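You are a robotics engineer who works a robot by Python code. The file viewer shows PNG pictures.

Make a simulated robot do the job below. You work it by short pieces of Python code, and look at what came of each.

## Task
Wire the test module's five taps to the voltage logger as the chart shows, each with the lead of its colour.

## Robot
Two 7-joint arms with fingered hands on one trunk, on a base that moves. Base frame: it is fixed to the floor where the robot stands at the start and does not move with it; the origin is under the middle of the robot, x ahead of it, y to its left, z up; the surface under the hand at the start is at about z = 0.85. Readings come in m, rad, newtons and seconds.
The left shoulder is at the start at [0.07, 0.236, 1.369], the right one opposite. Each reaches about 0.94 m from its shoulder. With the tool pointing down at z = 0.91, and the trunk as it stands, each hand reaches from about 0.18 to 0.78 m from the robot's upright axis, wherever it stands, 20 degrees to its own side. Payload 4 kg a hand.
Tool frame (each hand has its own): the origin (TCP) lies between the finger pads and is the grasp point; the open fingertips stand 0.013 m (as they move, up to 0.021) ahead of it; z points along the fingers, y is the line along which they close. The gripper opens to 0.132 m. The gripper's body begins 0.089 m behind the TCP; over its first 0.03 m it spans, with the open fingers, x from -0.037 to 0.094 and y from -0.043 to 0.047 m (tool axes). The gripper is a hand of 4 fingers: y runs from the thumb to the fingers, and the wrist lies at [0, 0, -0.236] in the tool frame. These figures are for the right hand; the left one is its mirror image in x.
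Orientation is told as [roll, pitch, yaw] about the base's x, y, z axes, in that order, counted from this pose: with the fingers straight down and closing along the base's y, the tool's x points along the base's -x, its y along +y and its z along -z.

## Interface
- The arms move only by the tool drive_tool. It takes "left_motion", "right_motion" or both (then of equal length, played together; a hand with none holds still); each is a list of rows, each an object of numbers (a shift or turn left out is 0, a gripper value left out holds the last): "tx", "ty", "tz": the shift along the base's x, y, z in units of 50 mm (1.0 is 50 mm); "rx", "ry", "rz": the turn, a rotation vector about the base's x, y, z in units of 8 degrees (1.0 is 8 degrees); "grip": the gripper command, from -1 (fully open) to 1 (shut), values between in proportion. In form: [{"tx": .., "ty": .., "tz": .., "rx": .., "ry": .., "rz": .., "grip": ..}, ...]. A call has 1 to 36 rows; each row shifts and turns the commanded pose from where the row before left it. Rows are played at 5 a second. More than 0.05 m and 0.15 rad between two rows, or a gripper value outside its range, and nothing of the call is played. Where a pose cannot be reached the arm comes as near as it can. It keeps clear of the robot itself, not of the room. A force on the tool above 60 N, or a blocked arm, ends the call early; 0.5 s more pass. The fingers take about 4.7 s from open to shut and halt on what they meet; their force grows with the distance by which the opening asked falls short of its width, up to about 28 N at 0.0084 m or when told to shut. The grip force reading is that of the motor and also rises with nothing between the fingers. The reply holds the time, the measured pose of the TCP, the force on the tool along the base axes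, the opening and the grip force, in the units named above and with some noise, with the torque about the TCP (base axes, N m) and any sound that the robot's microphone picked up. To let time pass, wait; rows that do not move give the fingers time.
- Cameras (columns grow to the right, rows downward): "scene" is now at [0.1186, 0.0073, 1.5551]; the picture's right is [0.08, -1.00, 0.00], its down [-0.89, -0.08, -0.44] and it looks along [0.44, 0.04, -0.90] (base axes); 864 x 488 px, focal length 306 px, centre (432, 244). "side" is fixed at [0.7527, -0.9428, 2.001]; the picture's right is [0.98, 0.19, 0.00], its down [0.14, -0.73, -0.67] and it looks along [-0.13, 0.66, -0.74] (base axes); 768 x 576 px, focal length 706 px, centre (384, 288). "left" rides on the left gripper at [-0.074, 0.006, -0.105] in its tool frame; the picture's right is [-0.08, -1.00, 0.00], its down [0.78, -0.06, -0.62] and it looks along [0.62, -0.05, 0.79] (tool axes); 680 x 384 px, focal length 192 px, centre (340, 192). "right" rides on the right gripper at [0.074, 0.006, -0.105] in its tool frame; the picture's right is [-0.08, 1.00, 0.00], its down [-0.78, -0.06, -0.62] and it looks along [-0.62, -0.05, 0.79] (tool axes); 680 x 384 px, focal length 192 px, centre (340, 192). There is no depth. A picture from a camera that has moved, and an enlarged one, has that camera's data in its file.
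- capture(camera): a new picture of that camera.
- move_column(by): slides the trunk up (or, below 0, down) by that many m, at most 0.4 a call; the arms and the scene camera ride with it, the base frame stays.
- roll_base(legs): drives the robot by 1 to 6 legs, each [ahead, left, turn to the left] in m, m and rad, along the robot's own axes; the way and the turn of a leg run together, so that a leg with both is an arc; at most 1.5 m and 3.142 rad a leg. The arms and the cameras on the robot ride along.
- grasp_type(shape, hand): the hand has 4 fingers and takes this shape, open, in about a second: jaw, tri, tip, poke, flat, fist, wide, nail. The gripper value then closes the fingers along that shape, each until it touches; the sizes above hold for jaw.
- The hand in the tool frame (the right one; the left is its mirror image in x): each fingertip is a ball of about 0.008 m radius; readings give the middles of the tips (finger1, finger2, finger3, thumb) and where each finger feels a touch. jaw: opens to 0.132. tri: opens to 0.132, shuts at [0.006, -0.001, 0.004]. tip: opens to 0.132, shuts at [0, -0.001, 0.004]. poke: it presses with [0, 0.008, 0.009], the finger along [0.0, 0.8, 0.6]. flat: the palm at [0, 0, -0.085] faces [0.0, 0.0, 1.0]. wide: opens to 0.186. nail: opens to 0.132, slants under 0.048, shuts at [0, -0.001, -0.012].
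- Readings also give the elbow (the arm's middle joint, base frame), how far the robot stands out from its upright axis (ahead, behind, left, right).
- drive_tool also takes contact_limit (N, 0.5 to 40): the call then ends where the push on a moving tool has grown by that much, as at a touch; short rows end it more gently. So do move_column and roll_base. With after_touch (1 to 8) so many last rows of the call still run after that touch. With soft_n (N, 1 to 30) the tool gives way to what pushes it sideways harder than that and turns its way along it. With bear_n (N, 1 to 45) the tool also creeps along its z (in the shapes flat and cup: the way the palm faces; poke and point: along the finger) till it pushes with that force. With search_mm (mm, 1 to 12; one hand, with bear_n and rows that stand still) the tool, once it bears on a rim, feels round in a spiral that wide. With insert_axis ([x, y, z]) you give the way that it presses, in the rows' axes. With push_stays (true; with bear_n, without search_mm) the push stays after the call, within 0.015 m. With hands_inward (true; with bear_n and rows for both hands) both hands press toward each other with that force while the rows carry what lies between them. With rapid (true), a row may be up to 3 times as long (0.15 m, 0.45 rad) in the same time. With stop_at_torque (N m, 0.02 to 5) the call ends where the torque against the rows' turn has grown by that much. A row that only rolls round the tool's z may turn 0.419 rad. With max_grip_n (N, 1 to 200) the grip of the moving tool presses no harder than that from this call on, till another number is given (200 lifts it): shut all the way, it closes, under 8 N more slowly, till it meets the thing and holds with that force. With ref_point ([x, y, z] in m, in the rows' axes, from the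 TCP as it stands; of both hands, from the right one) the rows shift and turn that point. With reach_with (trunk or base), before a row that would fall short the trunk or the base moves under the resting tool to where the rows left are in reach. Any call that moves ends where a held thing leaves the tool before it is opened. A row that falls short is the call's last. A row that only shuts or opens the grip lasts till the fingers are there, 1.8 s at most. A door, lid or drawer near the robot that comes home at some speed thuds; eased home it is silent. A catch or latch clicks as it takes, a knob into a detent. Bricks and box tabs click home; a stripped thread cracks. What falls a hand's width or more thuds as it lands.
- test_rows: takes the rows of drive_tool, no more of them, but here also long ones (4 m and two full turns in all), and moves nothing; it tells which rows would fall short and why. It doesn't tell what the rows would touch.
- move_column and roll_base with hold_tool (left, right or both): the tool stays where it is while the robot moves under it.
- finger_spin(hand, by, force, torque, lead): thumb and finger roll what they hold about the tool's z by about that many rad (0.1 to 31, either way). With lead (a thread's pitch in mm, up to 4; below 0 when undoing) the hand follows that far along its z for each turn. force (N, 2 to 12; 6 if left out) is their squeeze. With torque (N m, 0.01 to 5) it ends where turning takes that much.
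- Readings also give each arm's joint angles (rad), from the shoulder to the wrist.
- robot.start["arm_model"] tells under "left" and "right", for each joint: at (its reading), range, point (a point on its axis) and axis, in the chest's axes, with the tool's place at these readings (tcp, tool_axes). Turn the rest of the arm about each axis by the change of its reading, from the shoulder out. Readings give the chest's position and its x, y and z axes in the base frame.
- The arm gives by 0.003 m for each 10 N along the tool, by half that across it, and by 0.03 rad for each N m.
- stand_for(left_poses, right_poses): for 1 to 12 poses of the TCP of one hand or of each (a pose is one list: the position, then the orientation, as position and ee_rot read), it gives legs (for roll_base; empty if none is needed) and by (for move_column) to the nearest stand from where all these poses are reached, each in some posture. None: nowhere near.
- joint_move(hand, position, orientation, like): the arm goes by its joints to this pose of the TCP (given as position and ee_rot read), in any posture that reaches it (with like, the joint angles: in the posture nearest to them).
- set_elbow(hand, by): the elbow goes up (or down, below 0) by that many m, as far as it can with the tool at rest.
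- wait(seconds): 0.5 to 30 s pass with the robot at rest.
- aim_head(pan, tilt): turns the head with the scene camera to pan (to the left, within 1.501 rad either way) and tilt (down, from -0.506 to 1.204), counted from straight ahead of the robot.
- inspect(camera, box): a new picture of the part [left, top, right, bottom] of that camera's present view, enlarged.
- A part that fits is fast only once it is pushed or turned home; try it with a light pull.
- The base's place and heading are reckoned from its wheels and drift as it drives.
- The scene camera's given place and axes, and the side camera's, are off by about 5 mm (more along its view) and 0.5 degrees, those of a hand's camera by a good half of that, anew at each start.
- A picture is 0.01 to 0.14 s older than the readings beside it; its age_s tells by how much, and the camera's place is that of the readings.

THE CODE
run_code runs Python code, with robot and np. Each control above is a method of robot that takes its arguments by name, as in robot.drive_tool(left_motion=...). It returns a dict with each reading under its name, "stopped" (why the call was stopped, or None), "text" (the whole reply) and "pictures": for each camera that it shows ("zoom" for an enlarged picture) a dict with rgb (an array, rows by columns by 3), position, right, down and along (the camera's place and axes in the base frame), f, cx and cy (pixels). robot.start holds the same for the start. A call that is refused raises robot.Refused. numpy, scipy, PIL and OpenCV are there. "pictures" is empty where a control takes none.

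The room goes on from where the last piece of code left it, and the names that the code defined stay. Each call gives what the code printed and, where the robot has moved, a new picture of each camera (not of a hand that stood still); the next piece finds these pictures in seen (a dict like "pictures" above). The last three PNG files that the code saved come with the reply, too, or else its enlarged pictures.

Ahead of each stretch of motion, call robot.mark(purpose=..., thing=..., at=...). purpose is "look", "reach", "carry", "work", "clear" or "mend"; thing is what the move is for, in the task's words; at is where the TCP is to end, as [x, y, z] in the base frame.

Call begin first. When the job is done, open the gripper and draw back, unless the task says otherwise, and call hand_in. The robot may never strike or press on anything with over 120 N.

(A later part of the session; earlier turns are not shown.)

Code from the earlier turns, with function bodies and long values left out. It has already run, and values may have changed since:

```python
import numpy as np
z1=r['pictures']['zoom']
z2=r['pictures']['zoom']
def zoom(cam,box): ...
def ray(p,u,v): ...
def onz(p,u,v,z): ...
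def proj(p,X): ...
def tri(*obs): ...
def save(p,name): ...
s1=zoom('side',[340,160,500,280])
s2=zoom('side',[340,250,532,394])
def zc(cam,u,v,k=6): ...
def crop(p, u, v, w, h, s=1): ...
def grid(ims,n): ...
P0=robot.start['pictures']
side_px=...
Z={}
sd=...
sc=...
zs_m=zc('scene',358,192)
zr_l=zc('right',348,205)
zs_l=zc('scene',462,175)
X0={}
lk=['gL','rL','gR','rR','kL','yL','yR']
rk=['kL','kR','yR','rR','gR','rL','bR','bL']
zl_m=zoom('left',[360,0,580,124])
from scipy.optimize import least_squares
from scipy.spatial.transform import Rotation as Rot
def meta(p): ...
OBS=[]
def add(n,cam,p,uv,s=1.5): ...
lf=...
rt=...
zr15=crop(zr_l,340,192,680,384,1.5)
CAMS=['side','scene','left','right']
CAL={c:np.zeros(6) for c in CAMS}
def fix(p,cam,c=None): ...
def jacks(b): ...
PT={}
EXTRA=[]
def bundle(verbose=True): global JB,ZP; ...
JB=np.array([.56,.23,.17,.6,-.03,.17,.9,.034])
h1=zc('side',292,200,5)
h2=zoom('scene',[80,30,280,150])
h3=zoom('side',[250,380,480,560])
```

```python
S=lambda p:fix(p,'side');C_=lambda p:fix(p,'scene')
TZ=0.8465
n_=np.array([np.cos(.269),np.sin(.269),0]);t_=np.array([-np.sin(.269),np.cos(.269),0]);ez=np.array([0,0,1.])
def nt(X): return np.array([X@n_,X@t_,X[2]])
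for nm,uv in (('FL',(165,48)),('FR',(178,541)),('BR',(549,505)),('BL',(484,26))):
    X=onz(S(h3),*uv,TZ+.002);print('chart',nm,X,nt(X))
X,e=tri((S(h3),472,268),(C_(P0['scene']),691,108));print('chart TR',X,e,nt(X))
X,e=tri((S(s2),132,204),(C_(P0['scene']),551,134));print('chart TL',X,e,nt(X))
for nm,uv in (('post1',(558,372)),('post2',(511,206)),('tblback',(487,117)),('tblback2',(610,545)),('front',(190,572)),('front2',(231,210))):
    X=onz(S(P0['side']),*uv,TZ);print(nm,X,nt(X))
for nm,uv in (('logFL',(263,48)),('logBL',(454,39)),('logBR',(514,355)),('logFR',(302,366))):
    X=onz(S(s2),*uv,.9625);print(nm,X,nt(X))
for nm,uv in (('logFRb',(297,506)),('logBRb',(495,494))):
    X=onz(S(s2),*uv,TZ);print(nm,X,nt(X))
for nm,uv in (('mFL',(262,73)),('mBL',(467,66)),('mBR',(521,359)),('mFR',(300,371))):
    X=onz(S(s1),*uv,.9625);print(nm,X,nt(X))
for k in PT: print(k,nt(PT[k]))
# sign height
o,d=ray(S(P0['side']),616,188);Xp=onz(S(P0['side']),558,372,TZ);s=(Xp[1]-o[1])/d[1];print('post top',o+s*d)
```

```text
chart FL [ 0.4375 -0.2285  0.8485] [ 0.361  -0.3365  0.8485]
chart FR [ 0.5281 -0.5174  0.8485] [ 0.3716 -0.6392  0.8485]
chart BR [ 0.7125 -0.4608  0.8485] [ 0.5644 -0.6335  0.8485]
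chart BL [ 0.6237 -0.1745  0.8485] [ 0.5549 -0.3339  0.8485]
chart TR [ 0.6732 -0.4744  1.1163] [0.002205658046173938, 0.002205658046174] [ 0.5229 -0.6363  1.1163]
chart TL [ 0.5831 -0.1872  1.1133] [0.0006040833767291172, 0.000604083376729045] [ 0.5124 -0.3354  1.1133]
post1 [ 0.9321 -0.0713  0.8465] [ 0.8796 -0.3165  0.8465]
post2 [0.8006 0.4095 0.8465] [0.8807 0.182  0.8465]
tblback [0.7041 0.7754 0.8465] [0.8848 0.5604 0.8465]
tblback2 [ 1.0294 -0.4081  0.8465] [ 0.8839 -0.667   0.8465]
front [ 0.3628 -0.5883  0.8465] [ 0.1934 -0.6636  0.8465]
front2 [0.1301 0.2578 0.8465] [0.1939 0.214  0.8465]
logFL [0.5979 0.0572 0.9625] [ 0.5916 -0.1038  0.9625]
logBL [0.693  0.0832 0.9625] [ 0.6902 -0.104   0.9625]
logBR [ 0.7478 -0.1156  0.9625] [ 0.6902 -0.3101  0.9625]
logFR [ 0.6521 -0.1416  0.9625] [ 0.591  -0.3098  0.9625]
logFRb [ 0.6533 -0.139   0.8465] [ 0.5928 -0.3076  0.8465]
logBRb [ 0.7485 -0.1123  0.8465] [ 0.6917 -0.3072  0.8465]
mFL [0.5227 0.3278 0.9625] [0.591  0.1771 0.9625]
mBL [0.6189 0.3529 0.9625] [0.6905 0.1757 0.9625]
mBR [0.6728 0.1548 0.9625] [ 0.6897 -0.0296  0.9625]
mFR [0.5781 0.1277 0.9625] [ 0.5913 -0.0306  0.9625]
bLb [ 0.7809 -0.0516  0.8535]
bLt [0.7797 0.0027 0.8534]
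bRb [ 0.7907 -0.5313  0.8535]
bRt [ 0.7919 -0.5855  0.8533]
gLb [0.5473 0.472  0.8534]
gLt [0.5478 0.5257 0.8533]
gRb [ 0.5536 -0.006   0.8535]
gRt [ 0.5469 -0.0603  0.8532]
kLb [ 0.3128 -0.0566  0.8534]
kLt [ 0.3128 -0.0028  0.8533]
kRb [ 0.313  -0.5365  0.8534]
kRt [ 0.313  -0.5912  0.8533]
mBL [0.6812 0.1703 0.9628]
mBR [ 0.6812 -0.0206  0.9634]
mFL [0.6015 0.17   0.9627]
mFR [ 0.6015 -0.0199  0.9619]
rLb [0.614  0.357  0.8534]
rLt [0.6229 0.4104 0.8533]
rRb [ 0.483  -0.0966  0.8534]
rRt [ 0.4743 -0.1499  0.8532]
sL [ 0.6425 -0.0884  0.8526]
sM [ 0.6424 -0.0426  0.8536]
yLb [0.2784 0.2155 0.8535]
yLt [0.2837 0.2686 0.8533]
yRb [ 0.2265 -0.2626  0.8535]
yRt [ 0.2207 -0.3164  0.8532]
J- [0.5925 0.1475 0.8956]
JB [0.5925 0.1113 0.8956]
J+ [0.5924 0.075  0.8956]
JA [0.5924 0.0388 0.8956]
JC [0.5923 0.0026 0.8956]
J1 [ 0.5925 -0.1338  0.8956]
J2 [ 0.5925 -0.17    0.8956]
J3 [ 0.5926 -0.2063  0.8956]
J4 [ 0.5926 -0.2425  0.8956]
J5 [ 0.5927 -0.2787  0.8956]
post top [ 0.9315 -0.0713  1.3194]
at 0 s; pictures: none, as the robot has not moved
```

```python
AM=robot.start['arm_model']
def fk(hand,q,chest=None):
    m=AM[hand];R=np.eye(3);T=np.zeros(3);pts=[];axs=[]
    for i in range(7):
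        a=np.array(m['axis'][i]);a/=np.linalg.norm(a);p=np.array(m['point'][i])
        pts.append(R@p+T);axs.append(R@a)
        Ri=Rot.from_rotvec(a*(q[i]-m['at'][i])).as_matrix()
        T=T+R@(p-Ri@p);R=R@Ri
    tcp=R@np.array(m['tcp'])+T;Rt=R@np.array(m['tool_axes']).T
    pts=np.array(pts);axs=np.array(axs)
    if chest is not None:
        cp,ca=chest;return ca@tcp+cp,ca@Rt,pts@ca.T+cp,axs@ca.T
    return tcp,Rt,pts,axs
def chest(r): return np.array(r['chest position']),np.array(r['chest axes']).T
R0=np.diag([-1.,1,-1])
def Rof(rpy): return Rot.from_euler('xyz',rpy).as_matrix()@R0
def rpy(R): return Rot.from_matrix(R@R0.T).as_euler('xyz')
st=robot.start
for h in('left','right'):
    print(fk(h,st[h+'_joint angles'],chest(st))[:3])
    print(fk(h,np.zeros(7)))
c1=zoom('side',[0,180,400,576]);c2=zoom('left',[330,180,530,320]);c3=zoom('scene',[480,240,864,420])
save(c1,'a.png');save(c2,'b.png');save(c3,'c.png')
```

```text
(array([0.4589, 0.4049, 1.1988]), array([[-1.    , -0.0016,  0.002 ],
       [-0.0016,  1.    ,  0.0004],
       [-0.002 ,  0.0004, -1.    ]]), array([[0.0704, 0.1621, 1.3689],
       [0.0704, 0.2353, 1.3689],
       [0.0955, 0.3133, 1.4333],
       [0.1841, 0.4887, 1.5798],
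       [0.4298, 0.3747, 1.5016],
       [0.4585, 0.4048, 1.4351],
       [0.4586, 0.4048, 1.3801]]))
(array([ 0.0688,  0.235 , -0.9415]), array([[ 0.0001,  1.    ,  0.0034],
       [ 1.    ,  0.    ,  0.0013],
       [ 0.0013,  0.0034, -1.    ]]), array([[ 0.0656,  0.1606,  0.0007],
       [ 0.0656,  0.2338,  0.0008],
       [ 0.066 ,  0.234 , -0.1034],
       [ 0.0982,  0.2343, -0.3464],
       [ 0.0677,  0.2346, -0.6268],
       [ 0.068 ,  0.2347, -0.7052],
       [ 0.0682,  0.2348, -0.7602]]), array([[ 0.    , -1.    , -0.0012],
       [ 1.    ,  0.0001,  0.0032],
       [-0.0032, -0.0013,  1.    ],
       [ 0.    , -1.    , -0.0013],
       [ 1.    , -0.    ,  0.0033],
       [ 0.    , -1.    , -0.0014],
       [-0.0034, -0.0013,  1.    ]]))
(array([ 0.4067, -0.0353,  1.1614]), array([[-1.    ,  0.0002,  0.0036],
       [ 0.0003,  1.    ,  0.0006],
       [-0.0036,  0.0006, -1.    ]]), array([[ 0.0704, -0.1625,  1.3689],
       [ 0.0704, -0.2357,  1.3689],
       [ 0.1621, -0.2702,  1.4046],
       [ 0.3861, -0.321 ,  1.4902],
       [ 0.38  , -0.0398,  1.4718],
       [ 0.4058, -0.0355,  1.3978],
       [ 0.406 , -0.0355,  1.3428]]))
(array([ 0.0686, -0.2362, -0.9421]), array([[ 0.    ,  1.    ,  0.0031],
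       [ 1.    ,  0.0001,  0.0012],
       [ 0.0012,  0.0031, -1.    ]]), array([[ 0.0656, -0.164 ,  0.0003],
       [ 0.0656, -0.2372,  0.0002],
       [ 0.0659, -0.2371, -0.104 ],
       [ 0.0981, -0.2368, -0.347 ],
       [ 0.0676, -0.2365, -0.6273],
       [ 0.0679, -0.2364, -0.7057],
       [ 0.068 , -0.2364, -0.7607]]), array([[ 0.    , -1.    , -0.0012],
       [-1.    ,  0.0001, -0.0032],
       [ 0.0032,  0.0011, -1.    ],
       [-0.    , -1.    , -0.0012],
       [-1.    ,  0.    , -0.0032],
       [-0.    , -1.    , -0.0012],
       [ 0.0031,  0.0012, -1.    ]]))
at 0 s; pictures: a.png, b.png, c.png
```

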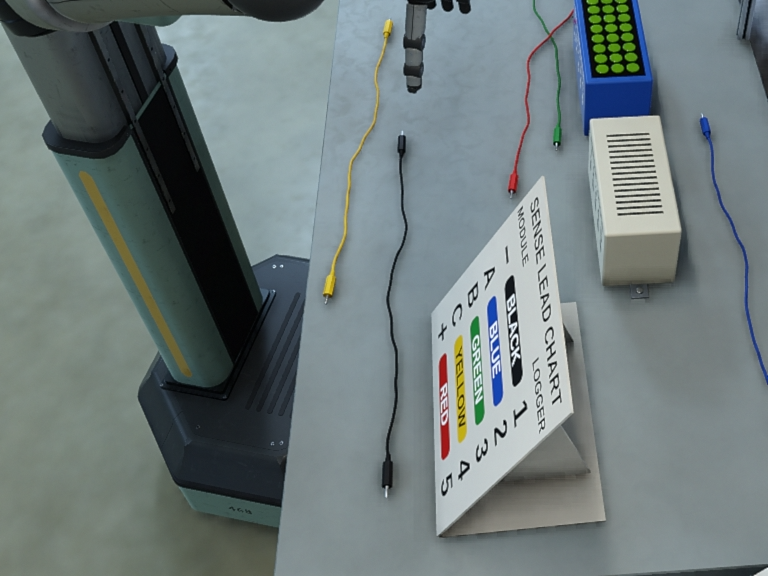

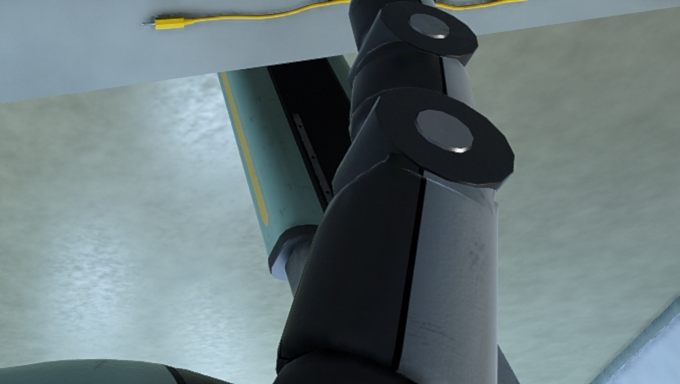

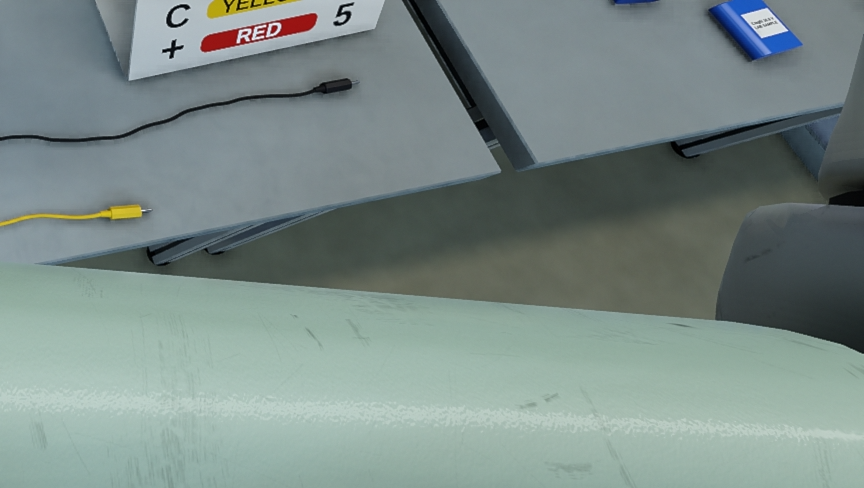

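```python
def ony(p,u,v,y):
    o,d=ray(p,u,v);return o+d*(y-o[1])/d[1]
for y in (-.06,-.09,-.12): print(ony(S(c1),133,135,y),ony(S(c1),176,60,-y),ony(c2,315,228,-y),ony(S(c1),228,385,y))
print('leg',nt(onz(C_(c3),160,262,0)),nt(onz(C_(c3),215,252,0)))
print('tri',nt(onz(S(h3),478,113,TZ+.003)),nt(onz(S(h3),514,399,TZ+.003)))
TILT=np.radians(31)
def toolR(hand,yaw,tilt=None,roll=0.,opt='B'):
    # yaw: direction of the pin; roll>0 leans the hand to the left of the pin direction
    tilt=TILT if tilt is None else tilt
    a=np.array([np.cos(yaw),np.sin(yaw),0])
    z=a*np.sin(tilt)-ez*np.cos(tilt);f=a*np.cos(tilt)+ez*np.sin(tilt)
    s=(1 if hand=='right' else -1)*(1 if opt=='B' else -1)
    x=s*f;R=np.array([x,np.cross(z,x),z]).T
    return Rot.from_rotvec(-a*roll).as_matrix()@R
def plug(k):
    d=PT[k+'t']-PT[k+'b'];d[2]=0;d/=np.linalg.norm(d);return PT[k+'t'],np.arctan2(d[1],d[0]),d
def ik(hand,p,R,q0,ch,it=200):
    q=np.array(q0,float);rg=np.array(AM[hand]['range'])
    def res(q):
        t,Rt,_,_=fk(hand,q,ch);return np.r_[(t-p),0.3*Rot.from_matrix(Rt@R.T).as_rotvec(),0.002*(q-q0)]
    s=least_squares(res,np.clip(q,rg[:,0]+1e-3,rg[:,1]-1e-3),bounds=(rg[:,0],rg[:,1]),max_nfev=it)
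    return s.x,np.linalg.norm(s.fun[:6])
CH=chest(st)
JM={'k':'-','b':'A','g':'B','y':'C','r':'+'};JL={'k':'1','b':'2','g':'3','y':'4','r':'5'}
for c in 'rgkyb':
    poses={}
    for h,s,J in(('left','L',JM),('right','R',JL)):
        t,yaw,d=plug(c+s);p=t-d*.035;R=toolR(h,yaw)
        q0=np.array(st[h+'_joint angles']);q0[6]=-.5
        q,e=ik(h,p,R,q0,CH);print(c,s,'pick',q,round(e,4),fk(h,q,CH)[2][3])
        p2=PT['J'+J[c]]-n_*.021;R2=toolR(h,.269,roll=np.radians(12 if h=='right' else -12))
        q,e=ik(h,p2,R2,q,CH);print(c,s,'ins ',q,round(e,4),fk(h,q,CH)[2][3])
        poses[h+'_poses']=[list(map(float,np.r_[p,rpy(R)])),list(map(float,np.r_[p2,rpy(R2)]))]
    print(robot.stand_for(**poses)['text'])
```

```text
[-0.0552 -0.06    0.9138] [-0.0322  0.06    0.9575] [-0.0872  0.06    0.9009] [-0.0934 -0.06    0.1805]
[-0.0278 -0.09    0.9508] [-0.0557  0.09    0.9262] [-0.0341  0.09    0.9349] [-0.0646 -0.09    0.2425]
[-0.0003 -0.12    0.9879] [-0.0792  0.12    0.8949] [0.019  0.12   0.9689] [-0.0358 -0.12    0.3045]
leg [ 0.2371 -0.6466  0.    ] [ 0.2349 -0.7729  0.    ]
tri [ 0.5463 -0.3956  0.8495] [ 0.5514 -0.5747  0.8495]
r L pick [-1.1519  2.5656  0.0577  1.7217 -0.6249 -0.0618 -0.5136] 0.0784 [0.3503 0.4229 1.4592]
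r L ins  [-1.1519  2.5656  0.4821  2.1064 -0.6595 -0.5436 -1.6832] 0.0994 [0.3551 0.4122 1.4652]
r R pick [ 1.3227 -0.4014 -2.1978  0.8478 -1.4661 -0.0264 -0.3484] 0.0244 [ 0.3662 -0.0766  1.2749]
r R ins  [ 1.7343  0.1166 -2.5656  1.6296 -0.5781 -0.4626 -1.9853] 0.0001 [ 0.4171 -0.2591  1.3993]
legs: [[0.075, 0.075, 0.0]]
by: 0.0
g L pick [-1.1519  2.3078  0.0041  1.6963 -0.6707 -0.1405 -0.5937] 0.0513 [0.2966 0.4923 1.4352]
g L ins  [-1.1519  2.5656  0.423   2.1053 -0.6362 -0.5712 -1.6892] 0.0811 [0.3546 0.4136 1.4641]
g R pick [ 0.6934 -0.4014 -0.9778  0.7356 -0.063  -1.7608 -2.3127] 0.0375 [ 0.2817 -0.076   1.142 ]
g R ins  [ 0.7694  0.338  -1.104   1.5418 -0.985  -1.198  -3.002 ] 0.0 [ 0.315  -0.3244  1.1366]
legs: [[0.15, 0.15, 0.0]]
by: 0.0
k L pick [-1.1519  2.5656  0.7101  2.3699 -0.8881 -0.03    0.3146] 0.2461 [0.3565 0.4073 1.4702]
k L ins  [-1.1519  2.5656  0.3572  2.1021 -0.6014 -0.5994 -1.701 ] 0.064 [0.354  0.4152 1.463 ]
k R pick [ 1.5332  0.8017 -2.3808  1.7536 -1.1137 -0.583  -0.8094] 0.0 [ 0.3265 -0.4702  1.3364]
k R ins  [ 1.6206 -0.1389 -2.3485  1.4858 -0.8777 -0.4609 -1.8036] 0.0 [ 0.412  -0.1654  1.3638]
legs: [[0.075, -0.075, 0.0]]
by: 0.0
y L pick [-1.1519  2.5656  0.2051  2.4699 -0.7844 -0.3893  0.0901] 0.1262 [0.3523 0.419  1.4607]
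y L ins  [-1.1519  2.5656  0.5819  2.1049 -0.6794 -0.4929 -1.6833] 0.1388 [0.3558 0.4099 1.4673]
y R pick [ 1.3869  0.0539 -2.3635  2.0332 -1.4661 -0.3533  0.3866] 0.0 [ 0.4085 -0.2324  1.2832]
y R ins  [ 1.738   0.0124 -2.5656  1.6169 -0.621  -0.4461 -1.8774] 0.0001 [ 0.4175 -0.2229  1.4007]
legs: []
by: 0.0
b L pick [-1.1519  2.5656  0.6382  1.6645 -0.7897  0.0498 -0.3097] 0.2962 [0.3561 0.4087 1.4685]
b L ins  [-1.1519  2.5656  0.5348  2.1062 -0.6734 -0.5174 -1.6816] 0.1187 [0.3555 0.411  1.4663]
b R pick [ 1.1078  0.0463 -0.6892  0.1776 -0.1154 -0.9522 -3.002 ] 0.1293 [ 0.3925 -0.2318  1.2352]
b R ins  [ 0.7526  0.2551 -1.0996  1.5097 -0.9822 -1.2601 -3.0019] 0.0 [ 0.3153 -0.2963  1.1281]
legs: [[0.3, -0.225, 0.0], [0.0, 0.0, 0.262]]
by: 0.0
at 0 s; pictures: scene, side
```

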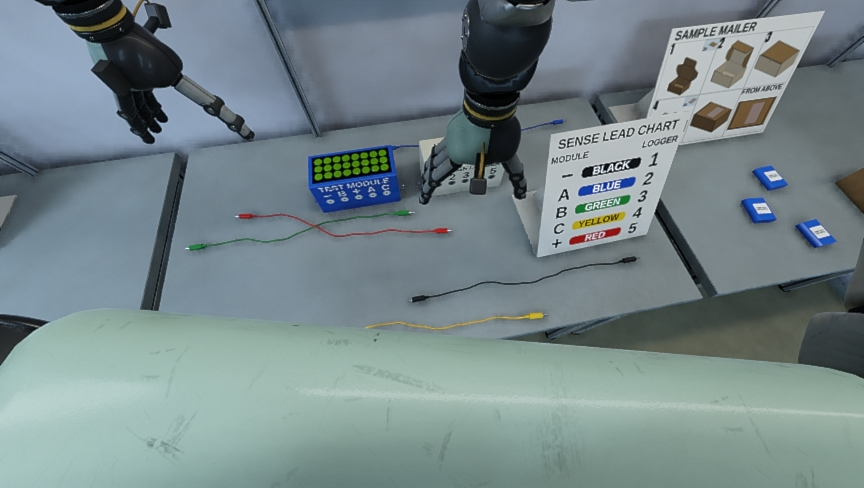

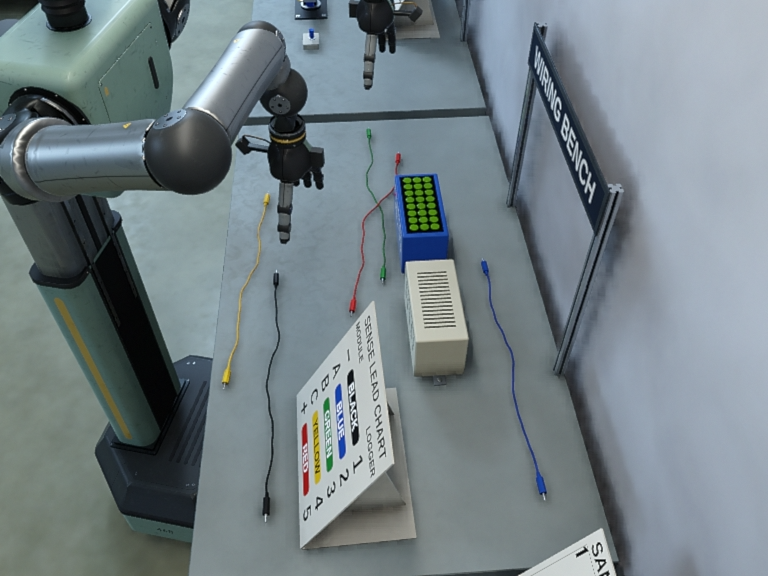

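```python
t,yaw,d=plug('rR')
robot.mark(purpose='reach',thing='red lead',at=[float(x) for x in t-d*.035])
r=robot.grasp_type(shape='tip',hand='right');r=robot.grasp_type(shape='tip',hand='left');print(r['text'])
h1=zc('side',292,190,4);h2=zoom('scene',[60,30,280,160])
save(h1,'a.png');save(h2,'b.png')
```

```text
time_s: 1.8
left_position: [0.4626, 0.4069, 1.197]
left_ee_rot: [-0.001, 0.002, 0.0]
left_contact_force: [0.3, 0.5, -0.7]
left_torque: [0.0, 0.02, 0.01]
left_gripper_width: 0.1319
left_finger_force: 0.1
left_shape: tip
left_fingertips: [[-0.0227, 0.0991, -0.0094], [-0.0007, 0.0724, 0.0047], [0.023, 0.0989, -0.0085], [-0.0005, -0.0764, 0.0032]]
left_joint angles: [-0.372, 2.297, 0.328, 1.948, -1.157, 0.559, -2.384]
left_elbow: [0.1846, 0.4866, 1.5786]
right_position: [0.411, -0.0343, 1.1608]
right_ee_rot: [-0.001, 0.001, 0.0]
right_contact_force: [-0.4, 0.6, -1.2]
right_torque: [0.02, -0.01, -0.01]
right_gripper_width: 0.132
right_finger_force: 0.0
right_shape: tip
right_fingertips: [[0.0227, 0.1018, -0.0128], [-0.0003, 0.0741, 0.0046], [-0.0231, 0.1014, -0.0134], [-0.0005, -0.0763, 0.0042]]
right_joint angles: [1.943, 0.335, -1.63, 2.059, -1.461, 0.339, 1.733]
right_elbow: [0.3837, -0.3225, 1.4905]
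trunk travel left (down, up): [-0.848, 0.092]
robot x, y, heading: [-0.0008, 0.0025, 0.003]
stands out: [0.563, 0.288, 0.575, 0.378]
chest position: [0.0048, 0.0015, 1.3686]
chest axes: [[1.0, 0.0, -0.0032], [0.0, 1.0, -0.0012], [0.0032, 0.0012, 1.0]]
head pan, tilt: [0.084, 1.112]
at 2 s; pictures: scene, side, a.png, b.png
```

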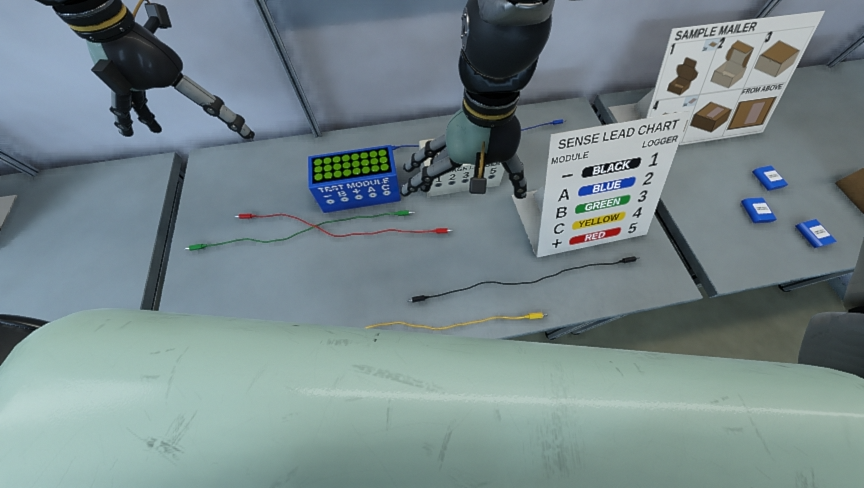

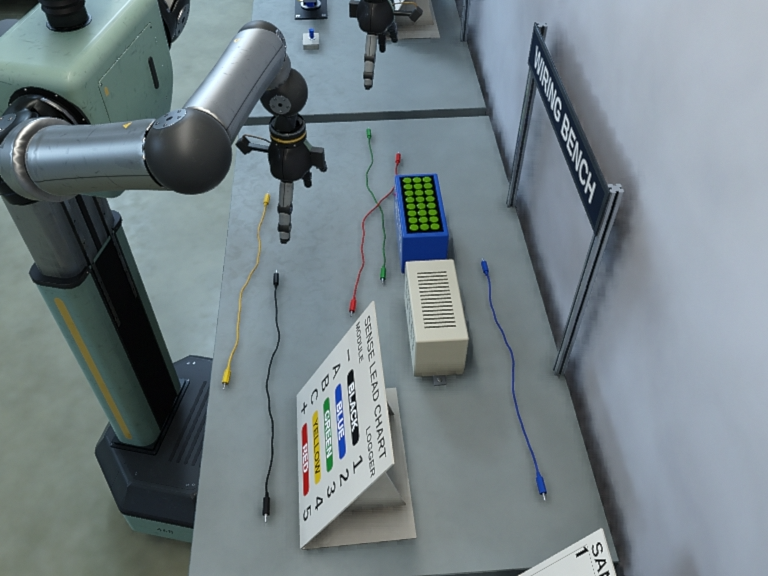

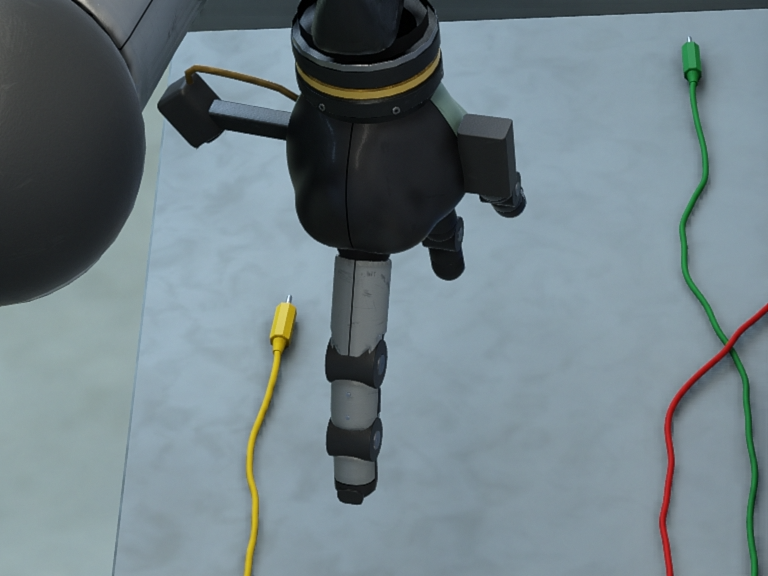

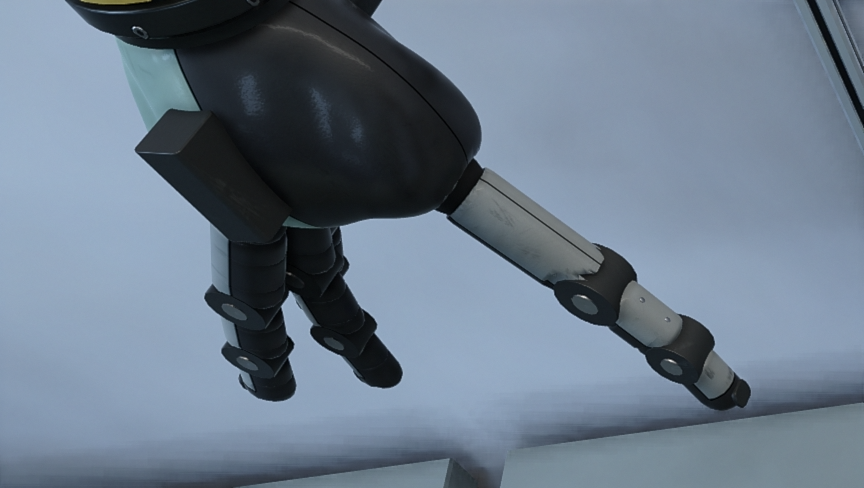

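```python
TILT=np.radians(32)
Rt0=np.array([[0,1,0],[1,0,0],[0,0,-1.]])
def rv(ax,a): return Rot.from_rotvec(np.outer(np.ravel(a),ax)).as_matrix()
ex=np.array([1.,0,0]);ey=np.array([0,1.,0])
Q7=np.linspace(-3,3,241);Q6=np.linspace(-2,2,81)
def allik(hand,p,R,ch):
    cp,ca=ch;p=ca.T@(p-cp);R=ca.T@R;s=1 if hand=='left' else -1
    Sx=np.array([.0656,.2338 if s>0 else -.2372,.0005]);R7=R@Rt0.T;W6=p+R7@ez*.2363
    R6=R7@rv(ez*s,-Q7);B=rv(-ey,-Q6)
    w=np.einsum('aij,i->aj',R6,Sx-W6);v=np.einsum('bjk,aj->abk',B,w)-ez*.0784
    g=np.hypot(v[...,0]-.0315,np.hypot(v[...,1],v[...,2])-.2805)-np.hypot(.0315,.347)
    i,j=np.nonzero(g[:,1:]*g[:,:-1]<0);q7=Q7[i];q6=Q6[j]+(Q6[1]-Q6[0])*g[i,j]/(g[i,j]-g[i,j+1])
    if len(i)==0: return np.zeros((0,7)),np.zeros((0,4,3))
    R5=R6[i]@rv(-ey,-q6);W5=W6+R5@ez*.0784;v=np.einsum('aij,ai->aj',R5,Sx-W5)
    q5=s*np.arctan2(v[:,1],v[:,2]);R4=R5@rv(ex*s,-q5);E=W5+R4@np.array([.0315,0,.2805])
    u=np.einsum('aij,ai->aj',R4,Sx-E);q4=np.arctan2(u[:,0],u[:,2])-np.arctan2(-.0315,.347)
    R3=R4@rv(-ey,-q4);e=Rot.from_matrix(R3).as_euler('YXZ')
    q=np.c_[-e[:,0],s*e[:,1],s*e[:,2],q4,q5,q6,q7]
    wr=lambda a:(a+np.pi)%(2*np.pi)-np.pi
    q2=q.copy();q2[:,0]=wr(q[:,0]+np.pi);q2[:,1]=wr(np.pi-q[:,1]);q2[:,2]=wr(q[:,2]+np.pi)
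    pts=np.stack([np.tile(Sx,(len(q),1)),E,W5,np.tile(W6,(len(q),1))],1)@ca.T+cp
    q=np.r_[q,q2];pts=np.r_[pts,pts];rg=np.array(AM[hand]['range'])
    ok=((q>rg[:,0])&(q<rg[:,1])).all(1)
    return q[ok],pts[ok]
def margin(hand,q):
    rg=np.array(AM[hand]['range']);return np.minimum(q-rg[:,0],rg[:,1]-q).min(-1)
def chartdist(P):
    n=P@n_;t=P@t_;z=P[...,2]
    a=np.array([.365,.848]);b=np.array([.517,1.115]);d=b-a
    s=np.clip(((n-a[0])*d[0]+(z-a[1])*d[1])/(d@d),0,1)
    return np.sqrt((n-a[0]-s*d[0])**2+(z-a[1]-s*d[1])**2+(t-np.clip(t,-.638,-.335))**2)
def armpts(pts):
    s=np.linspace(0,1,8)[:,None]
    return np.concatenate([pts[...,i,None,:]*(1-s)+pts[...,i+1,None,:]*s for i in range(3)],-2)
def trunkdist(P,ch):
    Q=(P-ch[0])@ch[1];return np.linalg.norm(Q-np.clip(Q,[-.1,-.16,-.24],[.16,.16,.1]),axis=-1)
def stand(n,t,yaw,z=1.3686): return (n*n_+t*t_+z*ez,Rot.from_euler('z',yaw).as_matrix())
def best(hand,p,R,ch):
    q,pts=allik(hand,p,R,ch)
    k=q[:,1]<1.5;q=q[k];pts=pts[k]
    if not len(q): return -1,None,None
    A=armpts(pts)
    m=np.minimum(margin(hand,q),np.minimum((chartdist(A).min(1)-.06)*10,(trunkdist(A[:,6:],ch).min(1)-.06)*10))
    i=m.argmax();return m[i],q[i],pts[i]
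POSE={}
for c in 'rgkyb':
    for h,s,J in(('left','L',JM),('right','R',JL)):
        t,yaw,d=plug(c+s);POSE[c+s+'p']=(h,t-d*.038,toolR(h,yaw))
        POSE[c+s+'i']=(h,PT['J'+J[c]]-n_*.024,toolR(h,.269,roll=np.radians(10 if h=='right' else -10)))
m,q,pts=best(*POSE['rRi'],CH);print(m,q,fk('right',q,CH)[0],POSE['rRi'][1])
import itertools,time
t0=time.time();RES={}
for key in itertools.product((0,.06,.12,.18),(-.28,-.2,-.1,0,.07,.14),(0,.269,.5),(1.27,1.37,1.45)):
    ch=stand(*key);RES[key]={k:best(*v,ch)[0] for k,v in POSE.items()}
print(time.time()-t0)
def top(keys,n=6):
    L=sorted(RES,key=lambda s:-min(RES[s][k] for k in keys))[:n]
    for s in L: print('  ',s,np.round([RES[s][k] for k in keys],2))
for cs in ('r','rg','rgy','yk','k','b'):
    keys=[k for k in POSE if k[0] in cs];print(keys);top(keys)
```

```text
0.4536250921406433 [ 1.4222  0.4575 -2.0179  1.6281 -0.7755 -0.6865 -2.425 ] [ 0.624  -0.1176  0.8972] [ 0.6223 -0.1176  0.8956]
8.91977572441101
['rLp', 'rLi', 'rRp', 'rRi']
   (0, 0.14, 0, 1.45) [0.49 0.59 0.36 0.45]
   (0, 0.07, 0, 1.45) [0.55 0.65 0.25 0.45]
   (0, 0, 0.269, 1.45) [0.74 0.7  0.22 0.45]
   (0.06, 0.14, 0, 1.45) [0.33 0.49 0.21 0.45]
   (0, 0.14, 0.269, 1.45) [0.52 0.37 0.21 0.45]
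   (0.06, 0.14, 0.5, 1.45) [0.37 0.21 0.2  0.45]
['rLp', 'rLi', 'rRp', 'rRi', 'gLp', 'gLi', 'gRp', 'gRi']
   (0.06, 0.14, 0, 1.45) [0.33 0.49 0.21 0.45 0.35 0.5  0.21 0.85]
   (0, 0.14, 0.269, 1.45) [0.52 0.37 0.21 0.45 0.51 0.47 0.38 0.87]
   (0.06, 0.14, 0.5, 1.45) [0.37 0.21 0.2  0.45 0.49 0.3  0.19 0.59]
   (0.06, 0.14, 0.269, 1.45) [0.47 0.43 0.19 0.45 0.37 0.52 0.2  0.7 ]
   (0.12, 0.14, 0.5, 1.45) [0.46 0.28 0.19 0.45 0.34 0.37 0.19 0.47]
   (0, 0.07, 0.269, 1.45) [0.65 0.55 0.18 0.45 0.6  0.64 0.22 0.84]
['rLp', 'rLi', 'rRp', 'rRi', 'gLp', 'gLi', 'gRp', 'gRi', 'yLp', 'yLi', 'yRp', 'yRi']
   (0, 0, 0.5, 1.45) [0.21 0.48 0.18 0.45 0.63 0.57 0.32 0.71 0.16 0.3  0.22 0.7 ]
   (0.06, 0, 0.5, 1.45) [0.61 0.6  0.18 0.45 0.68 0.67 0.16 0.58 0.15 0.38 0.25 0.56]
   (0.06, 0, 0.269, 1.45) [0.6  0.69 0.14 0.45 0.61 0.73 0.16 0.71 0.15 0.6  0.19 0.69]
   (0.12, 0, 0.5, 1.45) [0.58 0.64 0.19 0.44 0.59 0.68 0.14 0.47 0.13 0.44 0.26 0.45]
   (0.18, 0, 0.5, 1.45) [0.48 0.56 0.17 0.37 0.54 0.6  0.16 0.4  0.13 0.49 0.27 0.38]
   (0, 0.14, 0, 1.37) [0.21 0.37 0.13 0.45 0.22 0.38 0.15 0.74 0.14 0.38 0.18 0.75]
['kLp', 'kLi', 'kRp', 'kRi', 'yLp', 'yLi', 'yRp', 'yRi']
   (0, -0.1, 0, 1.45) [0.14 0.68 0.44 0.35 0.39 0.75 0.1  0.58]
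   (0, -0.2, 0.5, 1.45) [0.1  0.81 0.36 0.59 0.47 0.7  0.16 0.68]
   (0, -0.2, 0.5, 1.37) [0.09 0.75 0.19 0.38 0.29 0.67 0.19 0.43]
   (0, -0.28, 0.5, 1.27) [0.2  0.45 0.08 0.18 0.17 0.5  0.08 0.26]
   (0, -0.1, 0, 1.37) [0.17 0.51 0.25 0.4  0.22 0.5  0.08 0.59]
   (0, -0.28, 0.5, 1.45) [0.16 0.85 0.22 0.4  0.65 0.78 0.07 0.62]
['kLp', 'kLi', 'kRp', 'kRi']
   (0.06, -0.1, 0, 1.37) [0.18 0.35 0.28 0.45]
   (0, -0.1, 0, 1.37) [0.17 0.51 0.25 0.4 ]
   (0, -0.28, 0.5, 1.45) [0.16 0.85 0.22 0.4 ]
   (0.06, -0.1, 0, 1.45) [0.16 0.54 0.46 0.4 ]
   (0, -0.28, 0.269, 1.45) [0.15 0.89 0.19 0.15]
   (0, -0.1, 0, 1.45) [0.14 0.68 0.44 0.35]
['bLp', 'bLi', 'bRp', 'bRi']
   (0.18, -0.2, 0.269, 1.45) [0.33 0.45 0.51 0.24]
   (0.12, -0.28, 0.269, 1.37) [0.45 0.34 0.24 0.23]
   (0.12, -0.2, 0.269, 1.37) [0.26 0.37 0.28 0.21]
   (0.18, -0.28, 0.269, 1.45) [0.51 0.43 0.47 0.2 ]
   (0.18, -0.1, 0.269, 1.37) [0.19 0.29 0.29 0.2 ]
   (0.18, 0, 0, 1.37) [0.24 0.15 0.13 0.4 ]
at 2 s; pictures: none, as the robot has not moved
```

```python
def show(cs,key):
    ch=stand(*key);print(key)
    for k in POSE:
        if k[0] in cs:
            m,q,pts=best(*POSE[k],ch)
            if q is None: print(k,None);continue
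            qq,pp=allik(*POSE[k],ch)
            print(k,round(m,2),np.round(q,2),'E',np.round(nt(pts[1]),2),'W5',np.round(nt(pts[2]),2),'Ez range',np.round([pp[:,1,2].min(),pp[:,1,2].max()],2))
show('rg',(0,.14,.269,1.45));show('rg',(0.03,.14,.15,1.45));show('yk',(0,-.1,0,1.45));show('b',(.17,-.2,.269,1.45))
```

```text
(0, 0.14, 0.269, 1.45)
rLp 0.52 [ 0.69  0.12 -0.81  0.76 -0.38 -1.45 -2.38] E [0.3  0.39 1.2 ] W5 [0.55 0.3  1.09] Ez range [1.18 1.28]
rLi 0.37 [ 0.85 -0.03 -1.46  1.09 -0.8  -1.2  -2.62] E [0.33 0.33 1.23] W5 [0.46 0.1  1.15] Ez range [1.15 1.36]
rRp 0.21 [ 0.33  0.26 -0.71  1.31  0.   -1.79 -2.42] E [ 0.2  -0.17  1.14] W5 [ 0.44 -0.03  1.07] Ez range [1.13 1.35]
rRi 0.45 [ 0.02  0.06  0.36  1.58 -0.18 -1.04  1.35] E [ 0.1  -0.13  1.11] W5 [ 0.37 -0.23  1.09] Ez range [1.11 1.41]
gLp 0.51 [ 0.55  0.36 -0.61  1.   -0.95 -1.5  -1.85] E [0.26 0.48 1.18] W5 [0.53 0.42 1.1 ] Ez range [1.15 1.36]
gLi 0.47 [ 0.88  0.07 -1.5   1.19 -0.88 -1.17 -2.52] E [0.34 0.37 1.23] W5 [0.46 0.13 1.15] Ez range [1.14 1.38]
gRp 0.38 [ 0.68 -0.02 -0.7   0.7  -0.7  -1.63 -1.8 ] E [ 0.3  -0.07  1.2 ] W5 [0.54 0.04 1.09] Ez range [1.17 1.28]
gRi 0.87 [ 0.    0.47 -0.19  1.64 -0.27 -1.02  2.12] E [ 0.1  -0.25  1.14] W5 [ 0.37 -0.21  1.1 ] Ez range [1.1  1.41]
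(0.03, 0.14, 0.15, 1.45)
rLp 0.49 [ 0.6   0.29 -0.68  0.96 -0.98 -1.51 -1.8 ] E [0.34 0.42 1.18] W5 [0.59 0.31 1.1 ] Ez range [1.15 1.33]
rLi 0.52 [ 0.76  0.12 -1.36  1.29 -0.93 -1.34 -2.48] E [0.37 0.35 1.2 ] W5 [0.47 0.09 1.14] Ez range [1.13 1.39]
rRp 0.21 [ 0.36  0.22 -0.83  1.31  0.02 -1.8  -2.42] E [ 0.2  -0.17  1.14] W5 [ 0.44 -0.03  1.07] Ez range [1.13 1.34]
rRi 0.45 [ 0.02  0.05  0.23  1.59 -0.16 -1.04  1.35] E [ 0.1  -0.13  1.11] W5 [ 0.37 -0.23  1.09] Ez range [1.1  1.41]
gLp 0.39 [ 0.3   0.43 -0.32  1.25 -1.06 -1.62 -1.8 ] E [0.26 0.49 1.15] W5 [0.53 0.43 1.09] Ez range [1.13 1.37]
gLi 0.59 [ 0.46  0.21 -1.25  1.46  0.58 -1.42  2.28] E [0.29 0.39 1.14] W5 [0.39 0.13 1.08] Ez range [1.12 1.39]
gRp 0.32 [ 0.6  -0.08 -0.85  0.83 -0.2  -1.68 -2.22] E [ 0.28 -0.08  1.18] W5 [0.51 0.05 1.08] Ez range [1.17 1.27]
gRi 0.86 [ 0.06  0.47 -0.34  1.65 -0.25 -1.02  2.12] E [ 0.1  -0.25  1.14] W5 [ 0.37 -0.21  1.1 ] Ez range [1.1  1.41]
(0, -0.1, 0, 1.45)
kLp 0.14 [ 1.26 -0.13 -2.42  1.54 -1.27 -0.05  0.48] E [ 0.41 -0.04  1.32] W5 [ 0.32 -0.21  1.12] Ez range [1.29 1.35]
kLi 0.68 [-0.25  0.28 -0.01  1.84  0.19 -1.1   1.75] E [0.1  0.22 1.12] W5 [0.37 0.13 1.09] Ez range [1.1  1.41]
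kRp 0.44 [ 0.12  0.56 -0.52  1.62 -1.01 -1.57 -1.9 ] E [ 0.01 -0.53  1.15] W5 [ 0.29 -0.49  1.09] Ez range [1.1  1.36]
kRi 0.35 [ 0.62 -0.03 -1.31  1.18 -0.1  -1.22  2.65] E [ 0.21 -0.36  1.17] W5 [ 0.4  -0.16  1.11] Ez range [1.14 1.36]
yLp 0.39 [-0.56  0.8  -0.46  2.05 -0.02 -1.62 -2.17] E [0.08 0.37 1.22] W5 [0.23 0.17 1.08] Ez range [1.14 1.31]
yLi 0.75 [ 0.06  0.4  -0.68  1.72  0.71 -1.25  1.83] E [0.2  0.21 1.13] W5 [ 0.37 -0.01  1.08] Ez range [1.1  1.41]
yRp 0.1 [ 1.2  -0.3  -2.46  1.6  -1.36 -0.23  0.35] E [ 0.32 -0.31  1.31] W5 [ 0.26 -0.11  1.12] Ez range [1.11 1.33]
yRi 0.58 [ 0.51  0.18 -1.1   1.37 -0.04 -1.18  2.4 ] E [ 0.17 -0.43  1.15] W5 [ 0.39 -0.26  1.1 ] Ez range [1.12 1.39]
(0.17, -0.2, 0.269, 1.45)
bLp 0.27 [ 0.81 -0.13 -0.79  0.4  -0.14 -1.44 -2.4 ] E [ 0.5  -0.03  1.23] W5 [ 0.73 -0.12  1.09] Ez range [1.23 1.28]
bLi 0.46 [-0.37  0.48 -0.56  2.05  0.66 -1.05  1.6 ] E [0.15 0.18 1.15] W5 [0.36 0.01 1.09] Ez range [1.13 1.37]
bRp 0.47 [ 0.85  0.22 -0.88  0.5  -0.76 -1.22 -2.  ] E [ 0.51 -0.49  1.24] W5 [ 0.76 -0.47  1.11] Ez range [1.19 1.32]
bRi 0.31 [ 0.62  0.12 -1.89  1.6   1.13 -1.64  2.23] E [ 0.43 -0.45  1.16] W5 [ 0.39 -0.19  1.06] Ez range [1.11 1.36]
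at 2 s; pictures: none, as the robot has not moved
```

```python
def best(hand,p,R,ch):
    q,pts=allik(hand,p,R,ch)
    k=(q[:,1]<1.5)&(q[:,6]<0.9);q=q[k];pts=pts[k]
    if not len(q): return -1,None,None
    A=armpts(pts)
    m=np.minimum(margin(hand,q),np.minimum((chartdist(A).min(1)-.06)*10,(trunkdist(A[:,6:],ch).min(1)-.06)*10))
    i=m.argmax();return m[i],q[i],pts[i]
RES={}
for key in itertools.product((0,.06,.12,.18),(-.28,-.2,-.1,0,.07,.14),(0,.13,.269,.45),(1.27,1.37,1.45)):
    ch=stand(*key);RES[key]={k:best(*v,ch)[0] for k,v in POSE.items()}
for cs in ('r','g','rg','rgy','y','yk','k','b'):
    keys=[k for k in POSE if k[0] in cs];print(keys);top(keys,5)
```

```text
['rLp', 'rLi', 'rRp', 'rRi']
   (0, 0.07, 0.13, 1.45) [0.61 0.53 0.3  0.38]
   (0, 0.14, 0, 1.45) [0.49 0.52 0.36 0.29]
   (0, 0.14, 0.13, 1.45) [0.57 0.53 0.28 0.28]
   (0, 0.07, 0, 1.45) [0.55 0.52 0.25 0.37]
   (0, -0.1, 0.45, 1.45) [0.27 0.6  0.22 0.43]
['gLp', 'gLi', 'gRp', 'gRi']
   (0, 0.07, 0.45, 1.45) [0.68 0.43 0.37 0.48]
   (0, 0.14, 0.269, 1.45) [0.51 0.47 0.38 0.37]
   (0.06, 0.14, 0.13, 1.45) [0.35 0.5  0.3  0.34]
   (0, 0, 0.45, 1.45) [0.7  0.58 0.28 0.63]
   (0, 0.14, 0.45, 1.45) [0.58 0.26 0.28 0.33]
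['rLp', 'rLi', 'rRp', 'rRi', 'gLp', 'gLi', 'gRp', 'gRi']
   (0.06, 0.14, 0, 1.45) [0.33 0.49 0.21 0.25 0.35 0.5  0.21 0.35]
   (0, 0.14, 0.269, 1.45) [0.52 0.37 0.21 0.26 0.51 0.47 0.38 0.37]
   (0, 0.14, 0.13, 1.45) [0.57 0.53 0.28 0.28 0.45 0.53 0.2  0.38]
   (0.06, 0.14, 0.269, 1.45) [0.47 0.43 0.19 0.2  0.37 0.52 0.2  0.31]
   (0, 0.07, 0.45, 1.45) [0.36 0.35 0.19 0.33 0.68 0.43 0.37 0.48]
['rLp', 'rLi', 'rRp', 'rRi', 'gLp', 'gLi', 'gRp', 'gRi', 'yLp', 'yLi', 'yRp', 'yRi']
   (0, 0, 0.45, 1.45) [0.43 0.5  0.17 0.4  0.7  0.58 0.28 0.63 0.16 0.34 0.21 0.55]
   (0.06, 0, 0.45, 1.45) [0.67 0.55 0.18 0.32 0.66 0.58 0.24 0.61 0.14 0.43 0.23 0.51]
   (0, 0.14, 0.13, 1.37) [0.24 0.34 0.14 0.33 0.21 0.32 0.21 0.45 0.15 0.34 0.21 0.38]
   (0.06, 0, 0.269, 1.45) [0.6  0.53 0.14 0.37 0.61 0.57 0.16 0.63 0.15 0.52 0.19 0.55]
   (0, 0.14, 0, 1.37) [0.21 0.31 0.13 0.33 0.22 0.28 0.15 0.45 0.14 0.38 0.18 0.39]
['yLp', 'yLi', 'yRp', 'yRi']
   (0.18, 0, 0, 1.45) [0.17 0.32 0.19 0.41]
   (0.12, 0, 0, 1.45) [0.18 0.4  0.17 0.5 ]
   (0.06, 0, 0.13, 1.45) [0.16 0.5  0.16 0.53]
   (0, 0, 0.45, 1.45) [0.16 0.34 0.21 0.55]
   (0.12, 0, 0.13, 1.45) [0.16 0.44 0.18 0.49]
['kLp', 'kLi', 'kRp', 'kRi', 'yLp', 'yLi', 'yRp', 'yRi']
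   (0, -0.1, 0.13, 1.37) [0.14 0.59 0.26 0.35 0.18 0.37 0.14 0.46]
   (0, -0.2, 0.45, 1.45) [0.12 0.37 0.34 0.53 0.47 0.56 0.14 0.43]
   (0, -0.2, 0.45, 1.37) [0.11 0.44 0.17 0.33 0.3  0.55 0.14 0.32]
   (0, -0.1, 0.13, 1.45) [0.13 0.53 0.45 0.45 0.35 0.58 0.11 0.65]
   (0, -0.1, 0, 1.45) [0.14 0.53 0.44 0.31 0.39 0.59 0.1  0.52]
['kLp', 'kLi', 'kRp', 'kRi']
   (0.06, -0.1, 0, 1.37) [0.18 0.35 0.28 0.31]
   (0, -0.1, 0, 1.37) [0.17 0.51 0.25 0.35]
   (0.06, -0.1, 0, 1.45) [0.16 0.48 0.46 0.4 ]
   (0, -0.28, 0.45, 1.45) [0.15 0.28 0.21 0.34]
   (0, -0.1, 0, 1.45) [0.14 0.53 0.44 0.31]
['bLp', 'bLi', 'bRp', 'bRi']
   (0.18, -0.1, 0.13, 1.45) [0.25 0.48 0.32 0.3 ]
   (0.18, -0.1, 0.13, 1.37) [0.28 0.25 0.35 0.22]
   (0.18, -0.2, 0.13, 1.45) [0.49 0.2  0.35 0.2 ]
   (0.12, -0.2, 0.269, 1.37) [0.26 0.37 0.28 0.2 ]
   (0.18, -0.1, 0.269, 1.37) [0.19 0.23 0.29 0.2 ]
at 2 s; pictures: none, as the robot has not moved
```

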